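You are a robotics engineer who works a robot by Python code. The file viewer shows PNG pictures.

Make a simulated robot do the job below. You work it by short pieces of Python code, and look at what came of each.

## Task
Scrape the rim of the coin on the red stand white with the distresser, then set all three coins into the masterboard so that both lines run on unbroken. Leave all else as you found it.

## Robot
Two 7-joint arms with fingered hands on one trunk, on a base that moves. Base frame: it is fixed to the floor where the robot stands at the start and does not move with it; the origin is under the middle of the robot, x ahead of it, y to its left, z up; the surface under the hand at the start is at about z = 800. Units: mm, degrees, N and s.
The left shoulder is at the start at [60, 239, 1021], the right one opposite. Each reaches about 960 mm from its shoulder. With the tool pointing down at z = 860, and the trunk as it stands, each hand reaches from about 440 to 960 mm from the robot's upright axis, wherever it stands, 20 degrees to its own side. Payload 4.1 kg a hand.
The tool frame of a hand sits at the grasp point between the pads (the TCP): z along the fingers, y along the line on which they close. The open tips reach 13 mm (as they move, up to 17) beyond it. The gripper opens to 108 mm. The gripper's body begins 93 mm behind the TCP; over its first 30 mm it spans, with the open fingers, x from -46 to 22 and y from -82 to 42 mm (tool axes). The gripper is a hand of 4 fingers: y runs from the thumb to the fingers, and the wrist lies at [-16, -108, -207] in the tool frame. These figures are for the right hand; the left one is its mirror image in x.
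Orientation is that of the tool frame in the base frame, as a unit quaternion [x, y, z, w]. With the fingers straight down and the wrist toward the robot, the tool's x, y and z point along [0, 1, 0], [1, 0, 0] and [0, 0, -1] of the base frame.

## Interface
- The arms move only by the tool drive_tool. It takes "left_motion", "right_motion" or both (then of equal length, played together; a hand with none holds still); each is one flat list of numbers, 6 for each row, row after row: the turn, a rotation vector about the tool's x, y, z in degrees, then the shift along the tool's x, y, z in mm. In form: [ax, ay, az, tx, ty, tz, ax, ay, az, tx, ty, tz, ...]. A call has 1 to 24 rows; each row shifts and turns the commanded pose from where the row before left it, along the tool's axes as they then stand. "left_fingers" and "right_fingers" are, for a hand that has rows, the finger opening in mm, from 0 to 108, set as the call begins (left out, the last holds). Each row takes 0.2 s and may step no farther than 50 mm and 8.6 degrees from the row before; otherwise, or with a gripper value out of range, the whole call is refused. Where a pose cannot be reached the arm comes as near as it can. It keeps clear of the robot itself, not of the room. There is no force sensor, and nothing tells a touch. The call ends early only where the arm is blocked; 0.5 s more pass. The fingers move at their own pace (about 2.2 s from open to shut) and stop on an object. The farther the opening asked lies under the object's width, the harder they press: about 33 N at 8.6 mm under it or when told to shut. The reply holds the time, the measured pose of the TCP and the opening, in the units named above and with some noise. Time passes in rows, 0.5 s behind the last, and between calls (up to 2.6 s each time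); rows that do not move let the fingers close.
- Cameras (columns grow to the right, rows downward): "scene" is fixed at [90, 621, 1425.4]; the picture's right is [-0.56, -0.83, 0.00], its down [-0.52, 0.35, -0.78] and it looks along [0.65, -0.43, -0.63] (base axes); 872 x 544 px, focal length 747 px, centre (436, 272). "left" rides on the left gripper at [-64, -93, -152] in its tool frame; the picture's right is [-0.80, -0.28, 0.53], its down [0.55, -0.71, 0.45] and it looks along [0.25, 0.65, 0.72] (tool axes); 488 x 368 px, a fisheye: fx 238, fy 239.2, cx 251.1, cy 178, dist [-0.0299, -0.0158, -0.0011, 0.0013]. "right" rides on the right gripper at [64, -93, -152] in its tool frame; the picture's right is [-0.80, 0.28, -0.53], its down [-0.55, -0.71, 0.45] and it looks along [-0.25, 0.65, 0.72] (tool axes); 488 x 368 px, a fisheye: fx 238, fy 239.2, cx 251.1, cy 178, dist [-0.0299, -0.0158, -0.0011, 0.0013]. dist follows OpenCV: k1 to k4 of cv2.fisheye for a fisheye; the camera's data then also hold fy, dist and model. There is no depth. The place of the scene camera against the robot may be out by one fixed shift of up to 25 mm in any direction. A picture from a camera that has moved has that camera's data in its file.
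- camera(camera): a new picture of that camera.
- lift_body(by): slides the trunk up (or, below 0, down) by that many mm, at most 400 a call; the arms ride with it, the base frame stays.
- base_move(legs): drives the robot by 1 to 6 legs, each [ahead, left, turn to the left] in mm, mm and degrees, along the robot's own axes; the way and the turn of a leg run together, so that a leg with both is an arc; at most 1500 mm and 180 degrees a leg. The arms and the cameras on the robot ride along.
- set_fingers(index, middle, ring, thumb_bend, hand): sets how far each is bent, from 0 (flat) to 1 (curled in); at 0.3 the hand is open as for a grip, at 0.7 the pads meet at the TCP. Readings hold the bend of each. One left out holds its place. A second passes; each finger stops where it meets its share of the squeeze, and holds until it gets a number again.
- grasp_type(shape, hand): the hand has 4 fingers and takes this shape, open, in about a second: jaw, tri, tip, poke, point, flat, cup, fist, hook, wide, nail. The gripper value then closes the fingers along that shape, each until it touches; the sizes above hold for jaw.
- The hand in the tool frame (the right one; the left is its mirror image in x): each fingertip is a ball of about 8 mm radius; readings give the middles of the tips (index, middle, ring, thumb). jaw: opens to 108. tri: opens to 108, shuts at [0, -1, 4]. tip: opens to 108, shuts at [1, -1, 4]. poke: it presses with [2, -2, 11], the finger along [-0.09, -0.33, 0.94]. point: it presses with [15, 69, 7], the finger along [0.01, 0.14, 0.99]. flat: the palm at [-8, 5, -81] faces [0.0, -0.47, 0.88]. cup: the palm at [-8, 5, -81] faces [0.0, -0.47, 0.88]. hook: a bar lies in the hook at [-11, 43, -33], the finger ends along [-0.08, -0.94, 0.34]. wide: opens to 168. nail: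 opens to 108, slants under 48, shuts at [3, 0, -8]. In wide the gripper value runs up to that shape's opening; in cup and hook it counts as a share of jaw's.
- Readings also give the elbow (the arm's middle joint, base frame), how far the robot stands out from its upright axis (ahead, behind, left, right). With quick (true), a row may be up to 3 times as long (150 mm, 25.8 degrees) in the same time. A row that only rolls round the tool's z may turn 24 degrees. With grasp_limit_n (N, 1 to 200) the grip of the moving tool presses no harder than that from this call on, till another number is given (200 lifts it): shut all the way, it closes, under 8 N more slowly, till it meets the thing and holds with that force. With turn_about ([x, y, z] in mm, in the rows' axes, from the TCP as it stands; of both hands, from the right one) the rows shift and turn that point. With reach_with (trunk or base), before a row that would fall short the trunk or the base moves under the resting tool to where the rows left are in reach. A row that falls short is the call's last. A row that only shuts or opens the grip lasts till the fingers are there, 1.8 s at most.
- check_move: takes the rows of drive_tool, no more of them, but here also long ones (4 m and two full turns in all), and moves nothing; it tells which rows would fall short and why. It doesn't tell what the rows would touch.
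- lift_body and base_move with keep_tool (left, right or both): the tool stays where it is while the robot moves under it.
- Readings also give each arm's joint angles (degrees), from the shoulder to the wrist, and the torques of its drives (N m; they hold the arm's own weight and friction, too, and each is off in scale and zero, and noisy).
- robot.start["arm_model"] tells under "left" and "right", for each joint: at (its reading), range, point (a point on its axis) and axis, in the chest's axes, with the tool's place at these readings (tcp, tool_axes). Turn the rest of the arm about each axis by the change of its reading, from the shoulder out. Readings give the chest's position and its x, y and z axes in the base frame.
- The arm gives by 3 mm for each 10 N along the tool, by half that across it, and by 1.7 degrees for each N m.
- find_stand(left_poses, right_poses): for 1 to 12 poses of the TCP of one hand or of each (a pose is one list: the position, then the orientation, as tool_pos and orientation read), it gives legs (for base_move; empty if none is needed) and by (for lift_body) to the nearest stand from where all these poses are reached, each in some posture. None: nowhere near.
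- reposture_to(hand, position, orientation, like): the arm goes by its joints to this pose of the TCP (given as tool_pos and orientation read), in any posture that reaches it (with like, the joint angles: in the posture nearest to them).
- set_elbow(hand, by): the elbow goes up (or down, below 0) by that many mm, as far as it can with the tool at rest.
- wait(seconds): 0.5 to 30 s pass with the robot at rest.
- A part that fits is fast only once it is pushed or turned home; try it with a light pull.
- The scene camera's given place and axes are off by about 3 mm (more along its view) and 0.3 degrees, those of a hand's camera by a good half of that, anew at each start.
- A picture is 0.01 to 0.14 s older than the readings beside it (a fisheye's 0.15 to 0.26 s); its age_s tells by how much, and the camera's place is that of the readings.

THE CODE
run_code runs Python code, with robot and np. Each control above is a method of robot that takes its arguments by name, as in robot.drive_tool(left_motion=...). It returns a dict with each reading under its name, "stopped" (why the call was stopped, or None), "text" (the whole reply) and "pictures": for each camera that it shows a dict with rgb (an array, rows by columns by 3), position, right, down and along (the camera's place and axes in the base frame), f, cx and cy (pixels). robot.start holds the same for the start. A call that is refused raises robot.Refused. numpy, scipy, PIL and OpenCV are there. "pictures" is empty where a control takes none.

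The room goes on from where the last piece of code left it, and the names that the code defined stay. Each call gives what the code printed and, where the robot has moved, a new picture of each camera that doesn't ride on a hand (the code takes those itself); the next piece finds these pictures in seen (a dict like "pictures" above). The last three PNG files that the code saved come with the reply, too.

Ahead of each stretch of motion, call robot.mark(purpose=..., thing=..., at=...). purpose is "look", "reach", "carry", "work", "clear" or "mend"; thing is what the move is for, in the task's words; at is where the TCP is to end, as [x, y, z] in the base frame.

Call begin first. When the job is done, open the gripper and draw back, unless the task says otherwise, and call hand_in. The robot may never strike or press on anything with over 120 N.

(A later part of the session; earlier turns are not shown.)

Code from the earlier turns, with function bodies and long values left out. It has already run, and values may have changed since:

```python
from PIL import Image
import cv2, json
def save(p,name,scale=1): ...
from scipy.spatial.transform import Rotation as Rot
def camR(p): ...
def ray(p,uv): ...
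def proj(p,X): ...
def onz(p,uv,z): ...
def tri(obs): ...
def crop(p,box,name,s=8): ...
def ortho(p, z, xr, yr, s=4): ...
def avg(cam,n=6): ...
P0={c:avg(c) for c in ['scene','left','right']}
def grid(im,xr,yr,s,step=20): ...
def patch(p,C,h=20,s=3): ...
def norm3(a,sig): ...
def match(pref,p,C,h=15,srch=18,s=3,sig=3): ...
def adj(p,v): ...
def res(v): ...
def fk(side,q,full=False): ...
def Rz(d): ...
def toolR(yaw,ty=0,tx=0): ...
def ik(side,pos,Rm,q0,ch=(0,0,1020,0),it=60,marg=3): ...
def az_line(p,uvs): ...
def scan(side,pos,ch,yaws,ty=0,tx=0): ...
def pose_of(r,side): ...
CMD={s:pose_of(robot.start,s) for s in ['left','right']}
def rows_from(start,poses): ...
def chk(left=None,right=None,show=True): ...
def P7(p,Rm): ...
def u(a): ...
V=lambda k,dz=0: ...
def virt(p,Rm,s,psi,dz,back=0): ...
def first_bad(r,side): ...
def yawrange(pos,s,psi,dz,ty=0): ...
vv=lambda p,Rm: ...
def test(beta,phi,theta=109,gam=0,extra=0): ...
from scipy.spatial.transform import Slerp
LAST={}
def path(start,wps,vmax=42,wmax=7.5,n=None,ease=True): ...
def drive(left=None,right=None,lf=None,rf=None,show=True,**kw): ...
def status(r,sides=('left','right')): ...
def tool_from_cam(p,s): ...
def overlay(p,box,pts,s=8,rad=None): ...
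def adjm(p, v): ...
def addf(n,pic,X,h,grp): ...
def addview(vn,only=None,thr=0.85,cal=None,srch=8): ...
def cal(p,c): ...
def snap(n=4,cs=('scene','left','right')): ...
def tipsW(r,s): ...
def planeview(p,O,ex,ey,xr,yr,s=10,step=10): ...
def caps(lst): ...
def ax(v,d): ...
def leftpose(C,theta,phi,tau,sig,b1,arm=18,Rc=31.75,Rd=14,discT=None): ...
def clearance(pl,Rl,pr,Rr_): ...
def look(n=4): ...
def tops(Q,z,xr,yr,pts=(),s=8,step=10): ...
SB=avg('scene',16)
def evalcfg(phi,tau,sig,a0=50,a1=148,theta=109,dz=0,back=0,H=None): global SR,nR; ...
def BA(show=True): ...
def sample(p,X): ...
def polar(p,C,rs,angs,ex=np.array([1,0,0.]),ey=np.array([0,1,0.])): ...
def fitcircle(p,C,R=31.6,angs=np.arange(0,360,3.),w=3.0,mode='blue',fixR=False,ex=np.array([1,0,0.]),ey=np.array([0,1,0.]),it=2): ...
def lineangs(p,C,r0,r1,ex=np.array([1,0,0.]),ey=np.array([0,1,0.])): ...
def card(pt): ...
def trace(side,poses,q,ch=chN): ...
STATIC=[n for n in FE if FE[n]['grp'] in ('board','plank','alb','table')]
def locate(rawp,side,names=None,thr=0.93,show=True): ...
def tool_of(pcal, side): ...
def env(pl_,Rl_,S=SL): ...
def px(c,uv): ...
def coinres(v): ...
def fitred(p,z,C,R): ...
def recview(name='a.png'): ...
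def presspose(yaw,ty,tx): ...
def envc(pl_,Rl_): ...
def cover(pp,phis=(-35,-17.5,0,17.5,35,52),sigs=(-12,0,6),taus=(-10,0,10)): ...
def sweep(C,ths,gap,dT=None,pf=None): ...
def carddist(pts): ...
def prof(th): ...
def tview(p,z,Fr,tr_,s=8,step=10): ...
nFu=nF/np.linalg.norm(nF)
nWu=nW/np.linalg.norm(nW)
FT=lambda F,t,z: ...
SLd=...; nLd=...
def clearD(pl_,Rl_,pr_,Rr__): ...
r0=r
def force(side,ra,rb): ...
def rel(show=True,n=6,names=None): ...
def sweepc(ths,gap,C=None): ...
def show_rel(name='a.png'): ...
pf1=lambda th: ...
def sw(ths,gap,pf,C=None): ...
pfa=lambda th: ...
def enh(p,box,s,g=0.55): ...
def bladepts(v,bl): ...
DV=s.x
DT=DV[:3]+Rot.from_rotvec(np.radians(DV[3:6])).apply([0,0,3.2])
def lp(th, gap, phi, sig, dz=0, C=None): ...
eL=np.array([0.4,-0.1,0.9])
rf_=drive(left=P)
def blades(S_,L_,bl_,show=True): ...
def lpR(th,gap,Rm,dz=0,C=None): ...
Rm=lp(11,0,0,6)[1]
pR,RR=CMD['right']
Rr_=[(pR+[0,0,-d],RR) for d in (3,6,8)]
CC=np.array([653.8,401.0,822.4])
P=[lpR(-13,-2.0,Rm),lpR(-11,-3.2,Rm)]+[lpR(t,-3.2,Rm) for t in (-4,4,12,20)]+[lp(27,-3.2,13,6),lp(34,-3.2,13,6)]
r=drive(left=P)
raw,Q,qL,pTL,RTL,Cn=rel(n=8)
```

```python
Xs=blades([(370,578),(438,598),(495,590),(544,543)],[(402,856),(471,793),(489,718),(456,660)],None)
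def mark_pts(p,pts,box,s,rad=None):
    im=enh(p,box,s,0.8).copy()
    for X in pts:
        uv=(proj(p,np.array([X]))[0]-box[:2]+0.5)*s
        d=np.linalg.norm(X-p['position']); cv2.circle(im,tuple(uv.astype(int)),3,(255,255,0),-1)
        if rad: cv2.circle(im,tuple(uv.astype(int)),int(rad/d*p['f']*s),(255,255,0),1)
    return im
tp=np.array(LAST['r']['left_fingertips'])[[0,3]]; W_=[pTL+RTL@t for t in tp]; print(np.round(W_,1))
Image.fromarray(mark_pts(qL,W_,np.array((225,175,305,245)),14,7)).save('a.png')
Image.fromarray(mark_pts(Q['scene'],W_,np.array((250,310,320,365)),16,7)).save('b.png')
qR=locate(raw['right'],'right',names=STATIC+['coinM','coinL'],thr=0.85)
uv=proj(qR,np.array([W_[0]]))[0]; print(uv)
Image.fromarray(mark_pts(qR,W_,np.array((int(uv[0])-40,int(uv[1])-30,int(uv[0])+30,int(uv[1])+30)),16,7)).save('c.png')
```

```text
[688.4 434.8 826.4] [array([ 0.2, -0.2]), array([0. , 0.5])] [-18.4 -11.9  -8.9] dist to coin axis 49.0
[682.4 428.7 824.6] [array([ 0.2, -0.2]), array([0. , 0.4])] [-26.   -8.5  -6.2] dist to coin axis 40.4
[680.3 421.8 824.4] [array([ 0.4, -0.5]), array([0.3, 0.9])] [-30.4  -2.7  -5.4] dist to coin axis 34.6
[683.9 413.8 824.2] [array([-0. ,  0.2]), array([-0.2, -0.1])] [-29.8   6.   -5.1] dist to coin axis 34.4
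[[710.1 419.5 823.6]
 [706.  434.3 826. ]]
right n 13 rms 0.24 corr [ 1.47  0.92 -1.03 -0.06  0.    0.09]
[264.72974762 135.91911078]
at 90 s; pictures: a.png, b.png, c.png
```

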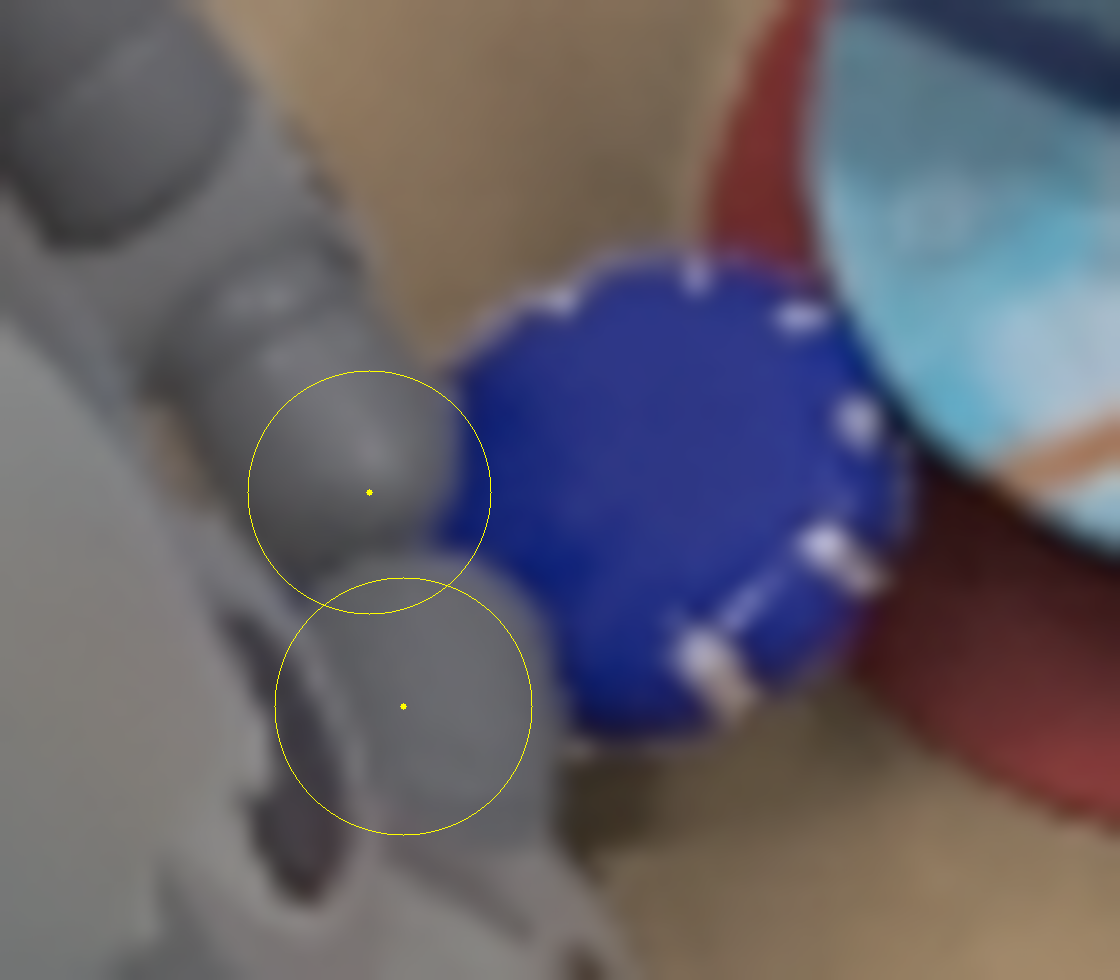

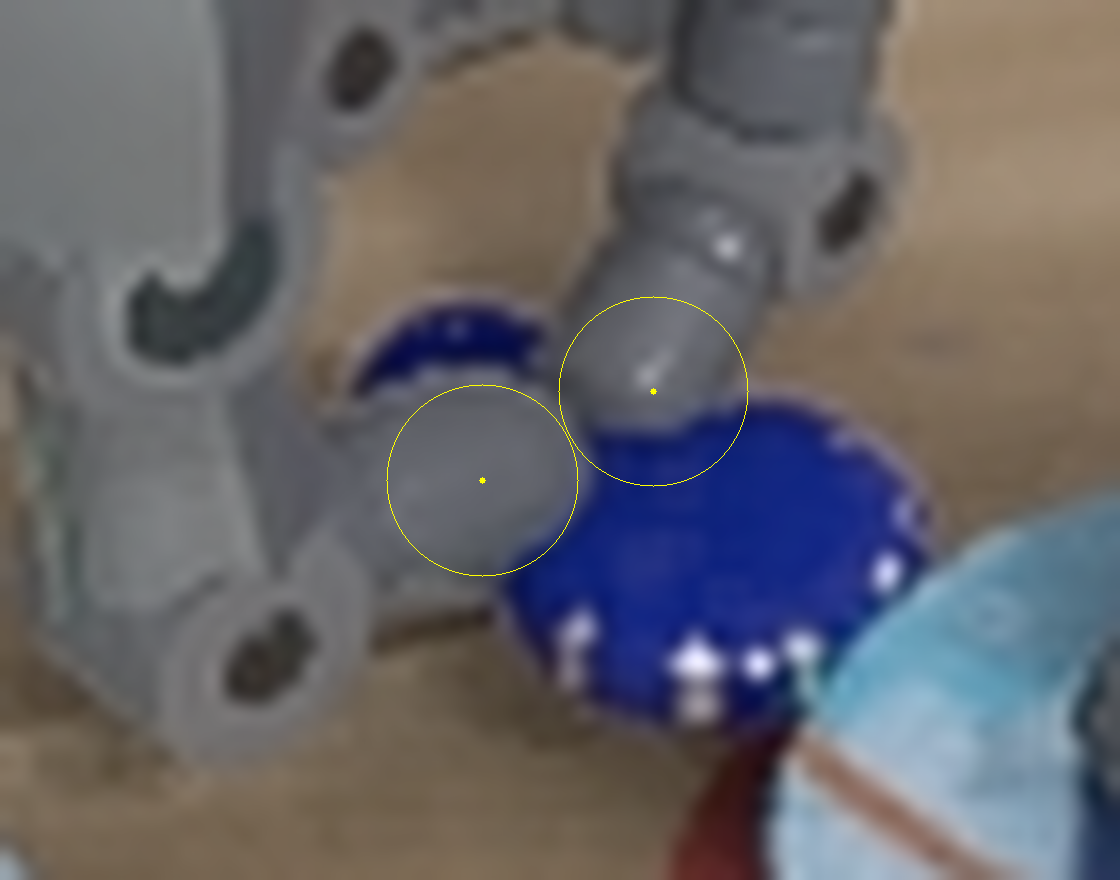

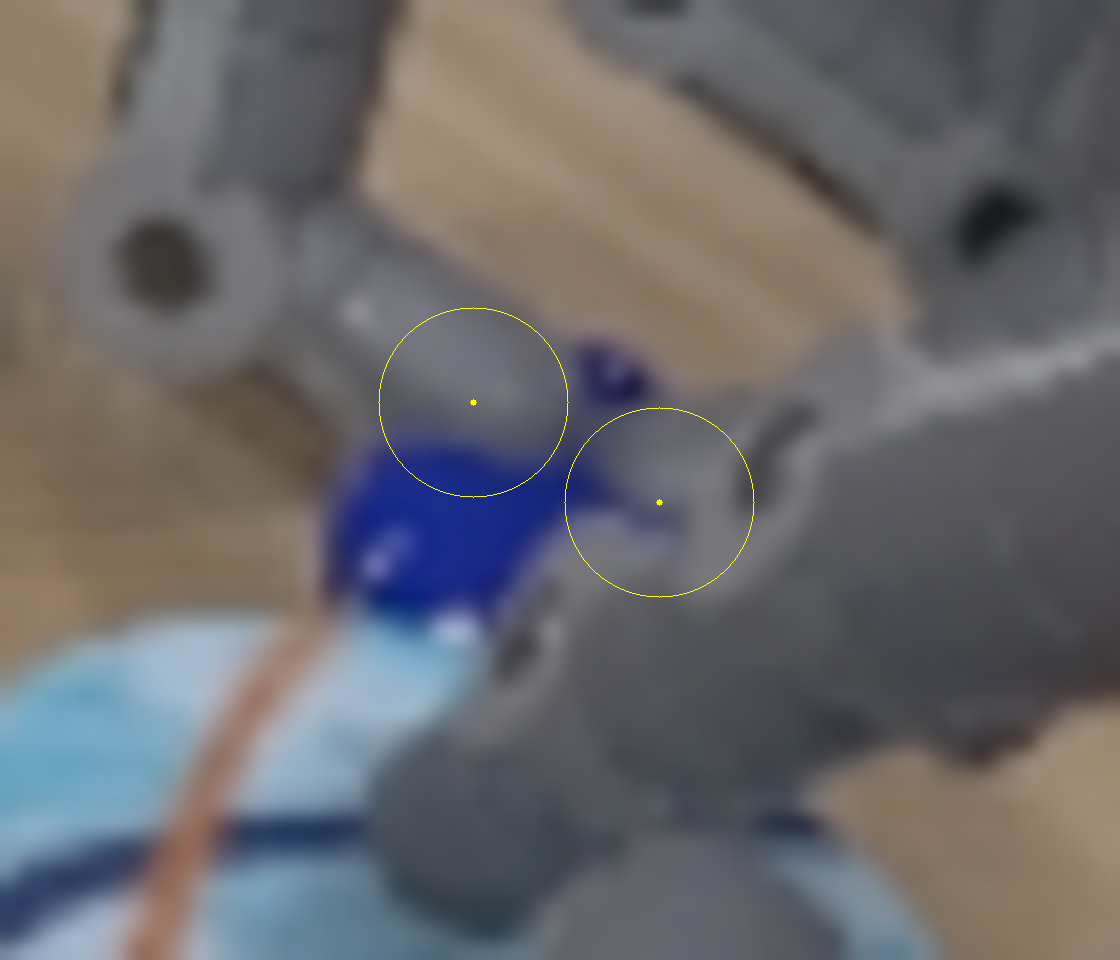

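```python
pl=avg('left',40); q=locate(pl,'left',names=STATIC+['coinM','coinL'],thr=0.9)
CM,R,e,k=fitcircle(q,(688.2,507.4,823.5),R=31.85,fixR=False); print(CM,R,e,k, proj(q,np.array([CM])))
angs=np.arange(-180,180,0.5); rs=np.arange(28,35,0.05)
A=polar(q,CM,rs,angs)
im=np.transpose(A,(1,0,2)).astype(np.uint8); im=cv2.resize(im,None,fx=2,fy=2,interpolation=cv2.INTER_CUBIC)
Image.fromarray(im).save('a.png')
uv=proj(q,np.array([CM]))[0]
b=(int(uv[0]-62),int(uv[1]-60),min(488,int(uv[0]+62)),min(368,int(uv[1]+60)))
Image.fromarray(enh(pl,b,10,0.9)).save('b.png')
ps=avg('scene',30)
Image.fromarray(enh(P0['scene'],(100,345,265,425),9,1.0)).save('c.png')
```

```text
left n 5 rms 0.13 corr [ 0.19  0.31 -0.48  0.19  0.35  0.13]
[687.79824216 507.24576351 823.5       ] 31.731734839773573 0.10315358176425171 120 [[275.23690834 323.25359216]]
at 90 s; pictures: a.png, b.png, c.png
```

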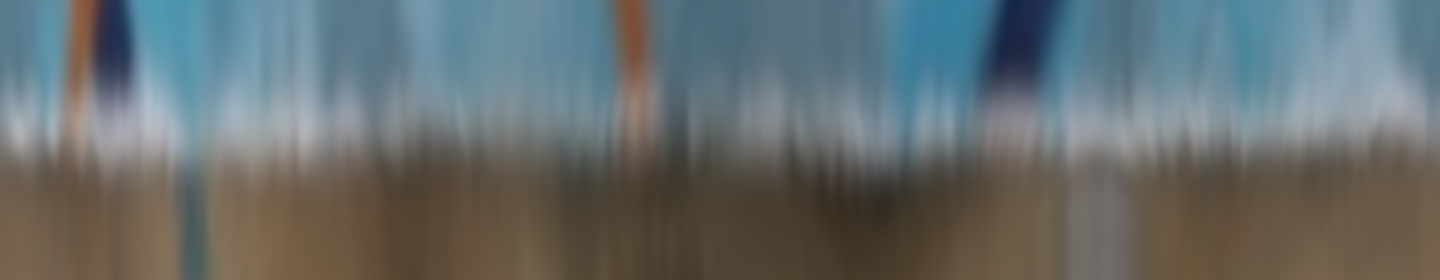

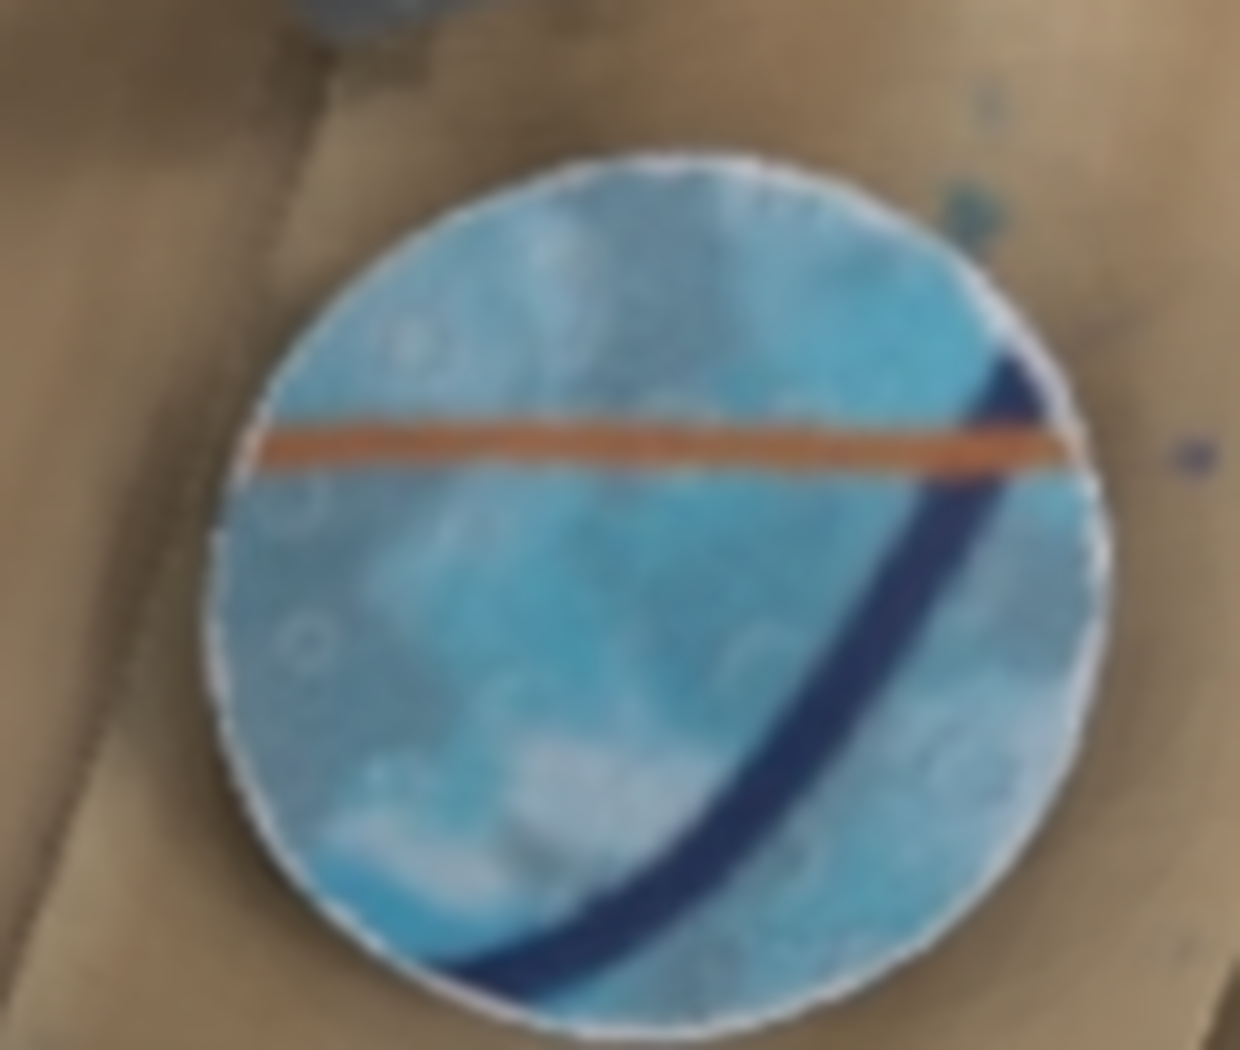

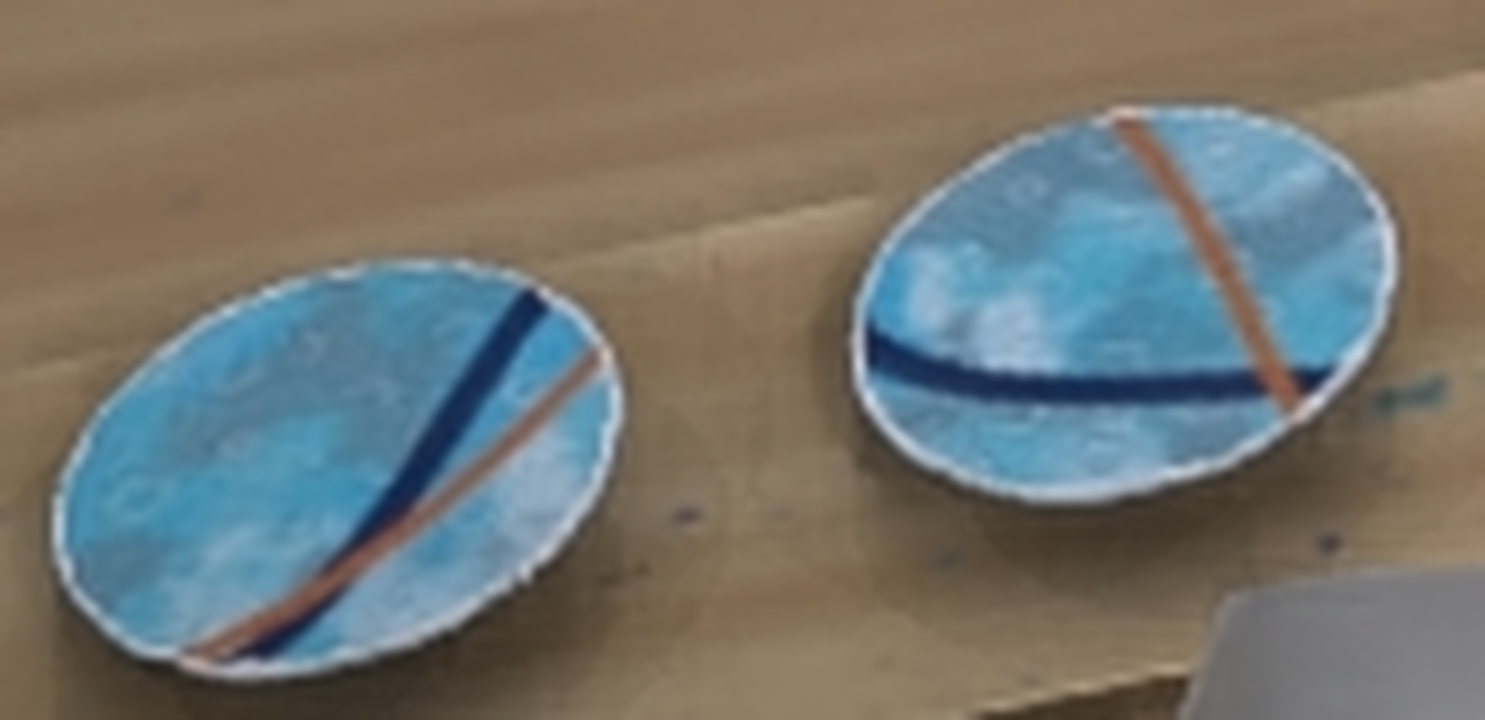

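```python
def envall(pl_,Rl_,S=None,names=None,skip=('disc',),C=None):
    S=SLd if S is None else S; names=nLd if names is None else names; C=CC if C is None else C
    A=pl_+S[:,:3]@Rl_.T; rr=S[:,3]; F=A@nFu; t=A@nWu
    def cyl(c,R,z0,z1): return np.hypot(np.maximum(np.hypot(A[:,0]-c[0],A[:,1]-c[1])-R,0),np.maximum(np.maximum(A[:,2]-z1,z0-A[:,2]),0))-rr
    def box(F0,F1,t0,t1,z1): return np.sqrt(np.maximum(np.maximum(F0-F,F-F1),0)**2+np.maximum(np.maximum(t0-t,t-t1),0)**2+np.maximum(A[:,2]-z1,0)**2)-rr
    d={'table':A[:,2]-800-rr,'plank':box(461,548,530,830,806.5),'frame':box(300,438,545,830,813.5),'coinM':cyl((688,507.4),32,806,823.5),'coinL':cyl((714.4,593),32,806,823.5),'coinR':cyl(C,32,821,823.5),'wall':868-t-rr,'back':715-F-rr}
    isd=np.array([n in skip for n in names]); d['coinR']=np.where(isd,99,d['coinR'])
    k=min(d,key=lambda k:d[k].min()); return round(d[k].min(),1),k,names[d[k].argmin()]
RD=Rot.from_rotvec(np.radians(DV[3:6])).as_matrix()
def vp(th,gap,phi,beta,dz=0,psi=0,C=None):
    # disc inclined by beta about the radial line (fingers point toward -theta), psi = yaw off the radial line
    C=CC if C is None else C; n=u(th); n2=u(th+psi)
    Rdisc=ax(n2,-beta)@toolR(th+psi-phi-90,0); Rm=Rdisc@RD.T
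    zc=Rdisc[:,2]; d=-n-(-n@zc)*zc; d/=np.linalg.norm(d)
    dn=np.array([0,0,-1.]); dn=dn-(dn@zc)*zc; dn-=(dn@d)*d; dn/=max(np.linalg.norm(dn),1e-6)
    d=d*np.cos(np.radians(dz))+dn*np.sin(np.radians(dz))
    return C+(31.8+gap)*n-14.6*d-Rm@DT-eL,Rm
CC=np.array([651.3,402.8,822.4])
pRa,RRa=pose_of(LAST['r'],'right')
p_,R_=vp(90,0,87,70); print(p_.round(1),R_.round(2))
q0=np.array(LAST['r']['left_joint angles']); ch=(*LAST['r']['chest position'],12.1)
for beta in (65,75,85):
  for phi in (87,105):
    for th in (30,50,70,90,110,130):
        P=path(CMD['left'],[vp(th,0,phi,beta)]); q=q0.copy()
        for p in P: q,e,pts=ik('left',p[0],p[1],q,ch)
        print(beta,phi,th,envall(*P[-1]),clearD(*P[-1],pRa,RRa),round(e,1),q.round(),pts[3].round())
```

```text
[664.1 448.8 835. ] [[ 0.47  0.01  0.88]
 [ 0.11 -0.99 -0.04]
 [ 0.87  0.12 -0.47]]
65 87 30 (np.float64(-2.0), 'wall', 'wrist') (4, 'indexP', 'index') 0.0 [  62.   35.  -21.   58.  121. -106. -136.] [377. 594. 906.]
65 87 50 (np.float64(1.8), 'plank', 'disc') (5, 'indexP', 'index') 0.2 [  50.   43.  -20.   83.  118.  -82. -120.] [307. 650. 864.]
65 87 70 (np.float64(1.8), 'plank', 'disc') (6, 'indexP', 'index') 0.0 [  41.   51.  -22.  103.  107.  -58. -100.] [243. 690. 853.]
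65 87 90 (np.float64(1.8), 'plank', 'disc') (6, 'indexP', 'index') 0.3 [ 37.  60. -33. 120.  73. -37. -62.] [200. 718. 870.]
65 87 110 (np.float64(1.8), 'plank', 'disc') (2, 'indexP', 'index') 0.0 [ 35.  57. -39. 128.  28. -45. -20.] [197. 707. 844.]
65 87 130 (np.float64(1.8), 'plank', 'disc') (-4, 'indexP', 'index') 0.0 [ 41.  54. -52. 131.   5. -68.   7.] [237. 692. 850.]
65 105 30 (np.float64(0.8), 'coinR', 'index') (-2, 'index', 'index') 0.2 [  62.   37.  -25.   67.  116. -105. -146.] [369. 607. 911.]
65 105 50 (np.float64(0.8), 'coinR', 'index') (-2, 'index', 'index') 0.2 [  53.   46.  -25.   87.  113.  -84. -129.] [311. 657. 884.]
65 105 70 (np.float64(0.8), 'coinR', 'index') (-1, 'index', 'index') 0.2 [  46.   53.  -28.  105.  101.  -63. -107.] [259. 694. 882.]
65 105 90 (np.float64(0.8), 'coinR', 'index') (1, 'index', 'index') 0.2 [ 44.  60. -37. 120.  75. -47. -72.] [226. 717. 898.]
65 105 110 (np.float64(0.8), 'coinR', 'index') (-2, 'indexM', 'thumb') 0.0 [ 45.  60. -46. 128.  41. -53. -34.] [229. 715. 895.]
65 105 130 (np.float64(0.8), 'coinR', 'index') (-12, 'indexM', 'thumb') 0.0 [ 52.  57. -57. 131.  22. -71.  -6.] [266. 698. 903.]
75 87 30 (np.float64(-15.5), 'coinL', 'cam') (5, 'index', 'index') 0.0 [  59.   34.  -17.   57.  124. -106. -142.] [368. 596. 886.]
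75 87 50 (np.float64(-5.5), 'frame', 'cam') (6, 'index', 'index') 0.3 [  45.   42.  -15.   84.  121.  -80. -128.] [291. 648. 838.]
75 87 70 (np.float64(-5.5), 'frame', 'cam') (7, 'indexP', 'index') 0.0 [  35.   50.  -18.  105.  109.  -53. -110.] [222. 686. 826.]
75 87 90 (np.float64(-5.5), 'frame', 'cam') (7, 'indexP', 'index') 0.0 [ 32.  59. -33. 122.  65. -27. -65.] [178. 717. 851.]
75 87 110 (np.float64(0.6), 'frame', 'cam') (5, 'indexP', 'index') 0.0 [ 28.  53. -38. 128.  15. -41. -23.] [179. 693. 806.]
75 87 130 (np.float64(0.8), 'plank', 'disc') (-5, 'indexM', 'thumb') 0.0 [ 37.  51. -53. 130.  -9. -66.   3.] [227. 681. 822.]
75 105 30 (np.float64(0.0), 'plank', 'disc') (-2, 'index', 'index') 0.3 [  58.   37.  -21.   68.  119. -102. -152.] [356. 613. 888.]
75 105 50 (np.float64(0.0), 'plank', 'disc') (-1, 'index', 'index') 0.2 [  47.   45.  -20.   90.  115.  -79. -136.] [290. 661. 858.]
75 105 70 (np.float64(0.0), 'plank', 'disc') (0, 'index', 'index') 0.0 [  40.   54.  -25.  109.  101.  -55. -114.] [233. 699. 860.]
75 105 90 (np.float64(0.0), 'plank', 'disc') (1, 'index', 'index') 0.2 [ 39.  61. -38. 123.  64. -38. -72.] [202. 722. 881.]
75 105 110 (np.float64(0.0), 'plank', 'disc') (-2, 'indexM', 'thumb') 0.0 [ 39.  58. -46. 129.  25. -50. -33.] [212. 711. 866.]
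75 105 130 (np.float64(0.0), 'plank', 'disc') (-16, 'indexM', 'thumb') 0.0 [ 49.  55. -60. 131.   7. -73.  -7.] [263. 692. 882.]
85 87 30 (np.float64(-25.0), 'wall', 'wrist') (6, 'index', 'index') 0.0 [  56.   33.  -12.   55.  126. -106. -149.] [362. 593. 868.]
85 87 50 (np.float64(-21.2), 'table', 'cam') (7, 'index', 'index') 0.3 [  41.   39.  -10.   83.  124.  -79. -137.] [279. 640. 812.]
85 87 70 (np.float64(-21.2), 'table', 'cam') (8, 'index', 'index') 0.0 [  30.   46.  -13.  106.  112.  -51. -122.] [205. 674. 795.]
85 87 90 (np.float64(-21.2), 'table', 'cam') (8, 'indexP', 'index') 0.1 [ 27.  58. -34. 122.  58. -17. -69.] [160. 714. 832.]
85 87 110 (np.float64(-21.2), 'table', 'cam') (2, 'indexP', 'thumb') 0.0 [ 22.  48. -35. 126.   3. -34. -27.] [159. 671. 767.]
85 87 130 (np.float64(-21.2), 'table', 'cam') (-14, 'palm', 'thumb') 0.0 [ 33.  48. -54. 127. -23. -63.   1.] [214. 670. 795.]
85 105 30 (np.float64(-11.6), 'coinL', 'cam') (-2, 'index', 'index') 0.3 [  54.   36.  -16.   67.  121. -101. -159.] [345. 613. 866.]
85 105 50 (np.float64(-1.6), 'frame', 'cam') (-1, 'index', 'index') 0.2 [  42.   44.  -15.   91.  117.  -76. -145.] [272. 659. 831.]
85 105 70 (np.float64(-1.6), 'frame', 'cam') (1, 'index', 'index') 0.0 [  35.   53.  -22.  111.  103.  -48. -124.] [209. 698. 837.]
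85 105 90 (np.float64(-1.6), 'frame', 'cam') (2, 'index', 'index') 0.3 [ 33.  61. -38. 125.  52. -29. -72.] [180. 721. 859.]
85 105 110 (np.float64(-0.8), 'plank', 'disc') (-2, 'indexM', 'thumb') 0.0 [ 33.  56. -46. 129.   9. -46. -33.] [195. 702. 832.]
85 105 130 (np.float64(-0.8), 'plank', 'disc') (-23, 'palm', 'thumb') 0.0 [ 46.  53. -64. 130.  -7. -73.  -9.] [258. 685. 861.]
at 90 s; pictures: none, as the robot has not moved
```

```python
for beta,phi,dz in ((72,97,10),(72,92,15),(75,97,15),(78,100,20)):
    print(beta,phi,dz,[(th,envall(*vp(th,0,phi,beta,dz)),clearD(*vp(th,0,phi,beta,dz),pRa,RRa)[0]) for th in (55,70,85,100)])
p0,R0_=CMD['left']
tgt=vp(62,6,97,72,10)
Rmid=Slerp([0,1],Rot.from_matrix([R0_,tgt[1]]))
wps=[(p0+9*u(34)+[0,0,4],R0_),(p0+14*u(34)+[0,0,26],Rmid(0.15).as_matrix()),((p0+tgt[0])/2+12*u(45)+[0,0,34],Rmid(0.55).as_matrix()),(tgt[0]+4*u(62)+[0,0,16],Rmid(0.95).as_matrix()),tgt]
P=path(CMD['left'],wps,vmax=20)
q=q0.copy()
for p in P:
    q,e,pts=ik('left',p[0],p[1],q,ch); print(p[0].round(),envall(*p),clearD(*p,pRa,RRa),q.round(),pts[3].round())
c=chk(left=P)
```

```text
72 97 10 [(55, (np.float64(3.0), 'plank', 'disc'), 3), (70, (np.float64(3.0), 'plank', 'disc'), 3), (85, (np.float64(3.0), 'plank', 'disc'), 3), (100, (np.float64(3.0), 'plank', 'disc'), 3)]
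72 92 15 [(55, (np.float64(4.4), 'plank', 'disc'), 5), (70, (np.float64(4.4), 'plank', 'disc'), 5), (85, (np.float64(4.4), 'plank', 'disc'), 5), (100, (np.float64(4.4), 'plank', 'disc'), 4)]
75 97 15 [(55, (np.float64(3.9), 'plank', 'disc'), 3), (70, (np.float64(3.9), 'plank', 'disc'), 4), (85, (np.float64(3.9), 'plank', 'disc'), 4), (100, (np.float64(3.9), 'plank', 'disc'), 3)]
78 100 20 [(55, (np.float64(4.8), 'plank', 'disc'), 2), (70, (np.float64(4.8), 'plank', 'disc'), 3), (85, (np.float64(4.8), 'plank', 'disc'), 3), (100, (np.float64(4.8), 'plank', 'disc'), 2)]
[712. 433. 818.] (np.float64(5.4), 'coinM', 'thumb') (24, 'disc', 'index') [ 69.  42. -44.  73. 103. -81. -38.] [374. 618. 960.]
[716. 435. 826.] (np.float64(10.0), 'coinM', 'thumb') (29, 'disc', 'index') [ 69.  43. -43.  74. 103. -81. -41.] [372. 621. 961.]
[717. 436. 839.] (np.float64(20.5), 'coinM', 'thumb') (34, 'disc', 'index') [ 69.  44. -41.  77. 102. -79. -46.] [365. 629. 961.]
[717. 438. 845.] (np.float64(25.5), 'coinM', 'thumb') (36, 'disc', 'index') [ 67.  46. -39.  81. 102. -77. -51.] [355. 639. 956.]
[715. 439. 851.] (np.float64(29.5), 'coinM', 'thumb') (37, 'disc', 'index') [ 65.  47. -38.  84. 102. -75. -56.] [345. 648. 950.]
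[712. 441. 856.] (np.float64(32.8), 'coinM', 'thumb') (37, 'disc', 'index') [ 63.  49. -36.  87. 103. -74. -61.] [334. 657. 943.]
[708. 442. 859.] (np.float64(34.7), 'coinM', 'thumb') (37, 'disc', 'index') [ 60.  50. -34.  90. 103. -72. -67.] [323. 665. 934.]
[705. 443. 860.] (np.float64(32.8), 'coinM', 'disc') (36, 'disc', 'index') [ 58.  50. -32.  93. 104. -70. -73.] [312. 671. 925.]
[702. 443. 860.] (np.float64(30.1), 'coinM', 'disc') (33, 'indexP', 'index') [ 55.  51. -29.  95. 104. -69. -80.] [302. 676. 914.]
[698. 443. 860.] (np.float64(27.3), 'coinM', 'disc') (28, 'indexP', 'index') [ 53.  51. -27.  96. 106. -68. -87.] [292. 680. 903.]
[694. 443. 858.] (np.float64(24.4), 'coinM', 'disc') (24, 'indexP', 'index') [ 50.  51. -25.  97. 107. -67. -95.] [283. 682. 891.]
[691. 443. 857.] (np.float64(21.4), 'coinM', 'disc') (21, 'indexP', 'index') [  48.   51.  -23.   98.  108.  -67. -103.] [274. 683. 879.]
[688. 443. 854.] (np.float64(18.4), 'coinM', 'disc') (18, 'indexP', 'index') [  46.   50.  -21.   98.  110.  -67. -112.] [268. 682. 867.]
[686. 441. 845.] (np.float64(11.1), 'plank', 'disc') (13, 'indexP', 'index') [  44.   49.  -20.   98.  111.  -68. -117.] [263. 679. 857.]
[686. 440. 838.] (np.float64(3.0), 'plank', 'disc') (8, 'indexP', 'index') [  43.   48.  -19.   98.  111.  -67. -120.] [261. 678. 850.]
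every row is in reach
left fingertips at the last pose, as now bent (base frame): [[675.0, 436.0, 838.0], [642.0, 467.0, 874.0], [643.0, 468.0, 894.0], [681.0, 451.0, 840.0]]
at 90 s; pictures: scene
```

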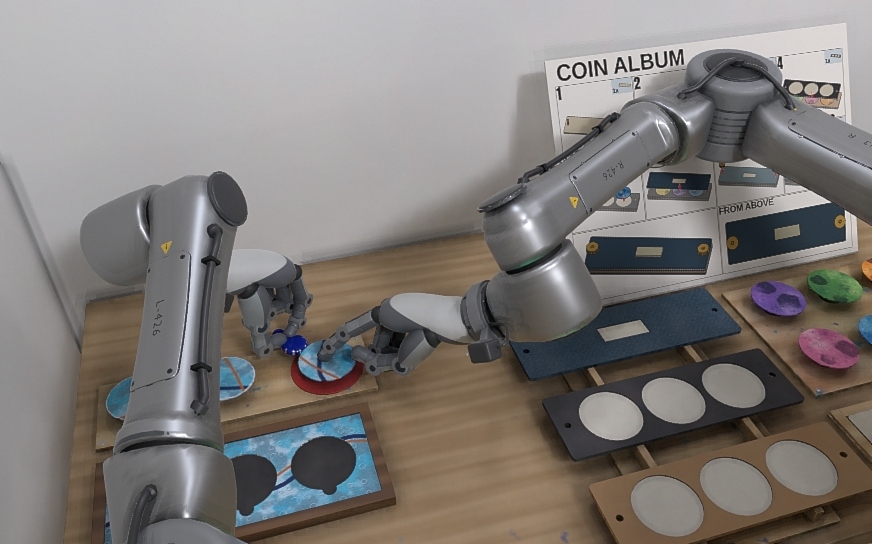

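```python
tgt=vp(64,6,92,72,15); tgt=(tgt[0]+[0,0,7],tgt[1])
Rmid=Slerp([0,1],Rot.from_matrix([R0_,tgt[1]]))
wps=[(p0+8*u(34)+[0,0,3],R0_),(p0+11*u(34)+[0,0,20],Rmid(0.15).as_matrix()),((p0+tgt[0])/2+8*u(45)+[0,0,22],Rmid(0.55).as_matrix()),tgt]
P=path(CMD['left'],wps,vmax=20)
print([envall(*p)[0] for p in P],[clearD(*p,pRa,RRa)[0] for p in P])
icam=[i for i,n in enumerate(nLd) if n in('cam','bracket','flange','wrist')]
print(envall(*vp(64,0,92,72,15),SLd[icam],[nLd[i] for i in icam]))
pR,RR=CMD['right']; Rr_=[(pR+[0,0,d],RR) for d in (1,3,5,6)]
c=chk(left=P)
if not c.get('left hand would fall short'):
    robot.mark(purpose='work',thing='rim of the coin on the red stand, scraped with the distresser',at=tgt[0].round().tolist())
    rf_=r=drive(left=P,right=Rr_)
    print(force('right',r0,r))
    raw,Q=look(8)
    save(raw['scene'],'a.png',1.5); save(raw['left'],'b.png',2.5); save(raw['right'],'c.png',2.5)
```

```text
[np.float64(5.2), np.float64(9.0), np.float64(16.2), np.float64(19.8), np.float64(22.9), np.float64(25.4), np.float64(26.9), np.float64(26.5), np.float64(25.6), np.float64(24.4), np.float64(21.0), np.float64(16.9), np.float64(13.3), np.float64(11.4)] [24, 27, 29, 31, 31, 30, 30, 29, 25, 21, 18, 15, 13, 13]
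(np.float64(14.8), 'frame', 'cam')
every row is in reach
left fingertips at the last pose, as now bent (base frame): [[675.0, 437.0, 847.0], [641.0, 469.0, 882.0], [643.0, 471.0, 902.0], [680.0, 452.0, 848.0]]
t 93.7 stopped None chest [38.0, 136.8, 1003.5]
left [686.9 441.5 844.7] err [ 1.7 -0.1 -1.2] rot [-0.08  0.26  0.02] w 1.4 tips [[-6.9, 9.4, -7.1], [9.0, -1.4, -62.5], [27.3, -3.7, -70.5], [-1.8, -9.1, -7.7]] bend [0.73, 1.0, 1.0, 0.27] 
   q [41.3, 47.9, -17.3, 99.1, 110.5, -65.1, -114.5] tau [22.32, 12.43, 10.78, 3.79, 0.32, 0.65, 0.11]
right [597.3 371.7 811.1] err [-0.5  0.2 12.5] rot [ 1.43 -2.18  0.35] w 103.8 tips [[15.1, 67.0, 0.2], [-10.8, -7.3, -60.4], [-27.5, -10.7, -66.8], [10.8, 34.3, -28.4]] bend [0.28, 0.99, 1.0, 0.99] 
   q [87.7, 34.2, -75.7, 106.8, -139.0, 67.1, -77.4] tau [16.33, 4.29, -0.76, -1.46, 1.98, 2.59, -0.21]
[  4.7  -3.9 -18.5]
at 94 s; pictures: scene, a.png, b.png, c.png
```

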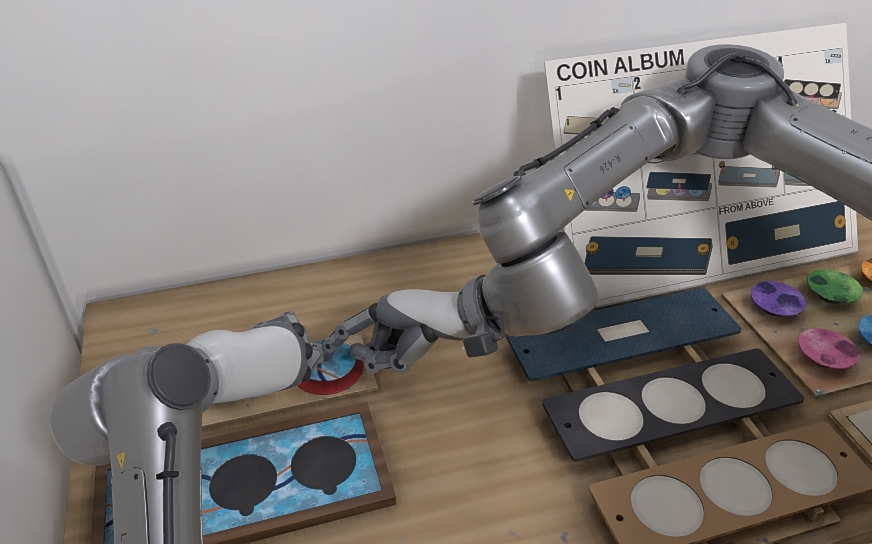

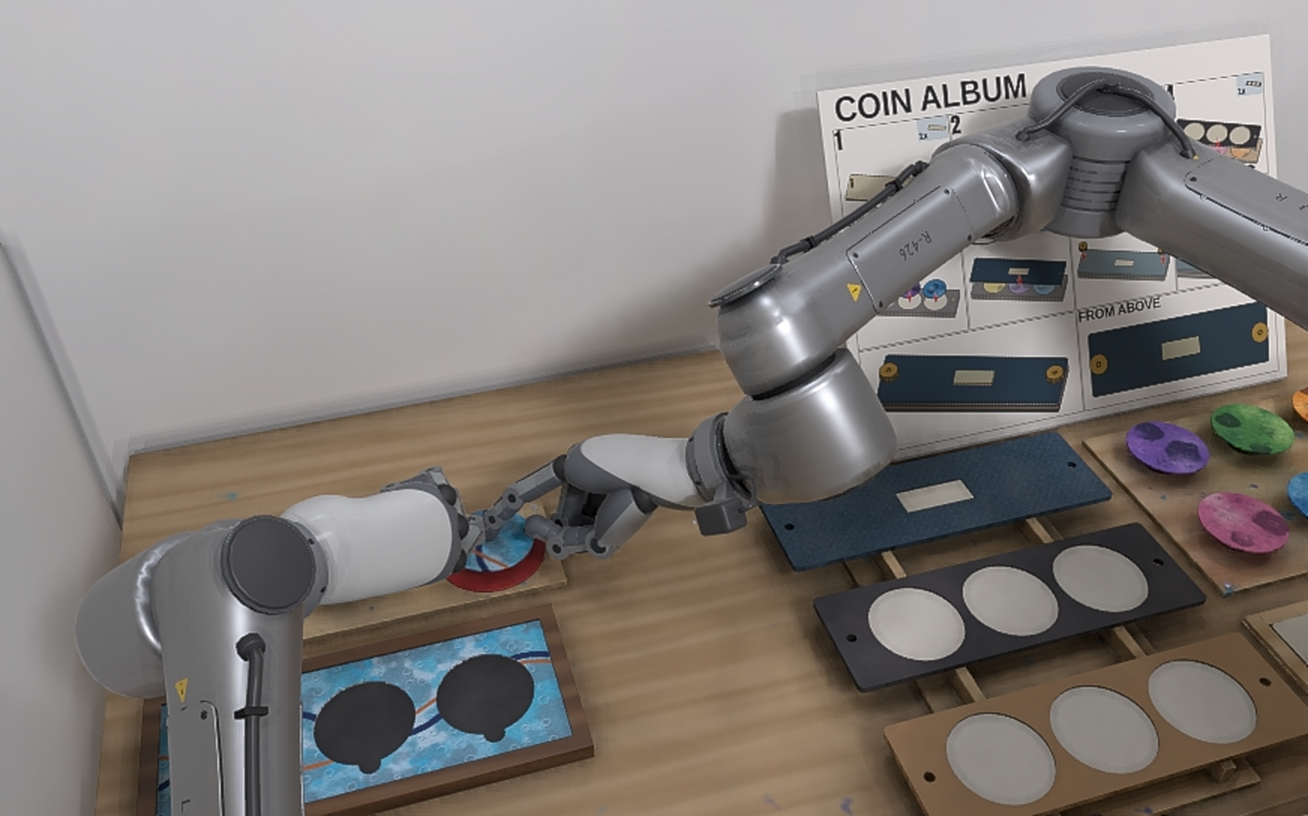

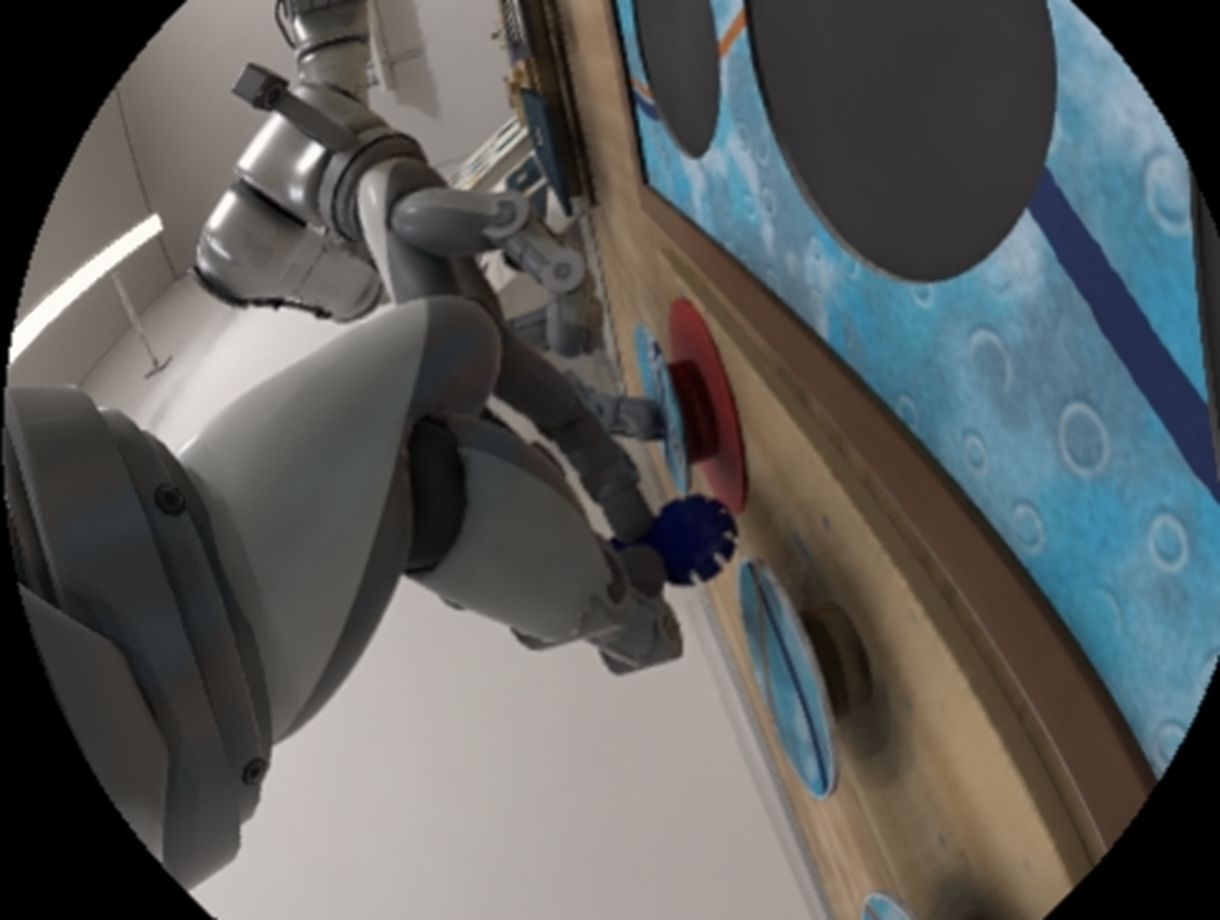

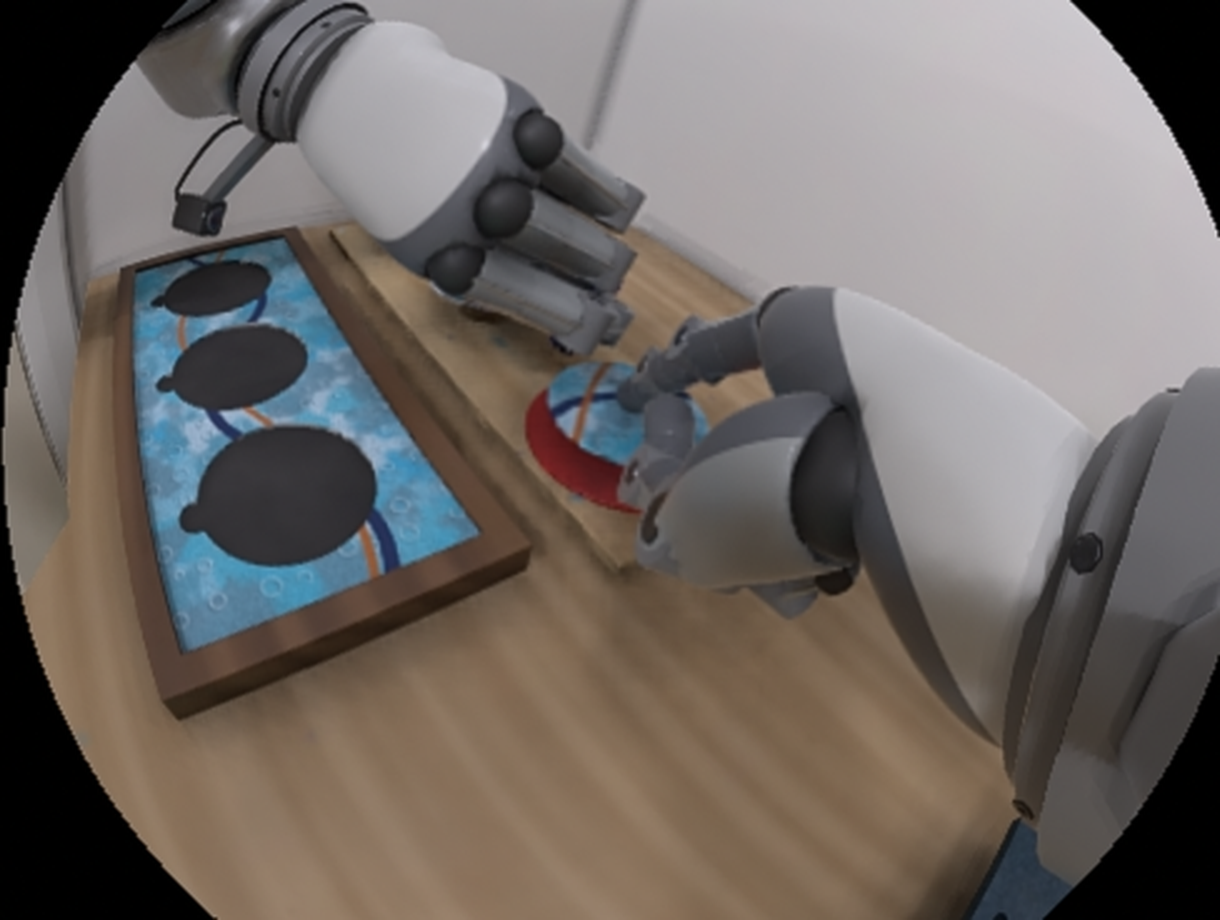

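```python
PG=avg('left',30)
Image.fromarray(enh(PG,(230,110,340,250),8,0.6)).save('a.png')
Image.fromarray(enh(PG,(245,185,305,245),18,0.45)).save('b.png')
Image.fromarray(enh(PG,(285,215,365,330),10,0.7)).save('c.png')
```

```text
at 94 s; pictures: a.png, b.png, c.png
```

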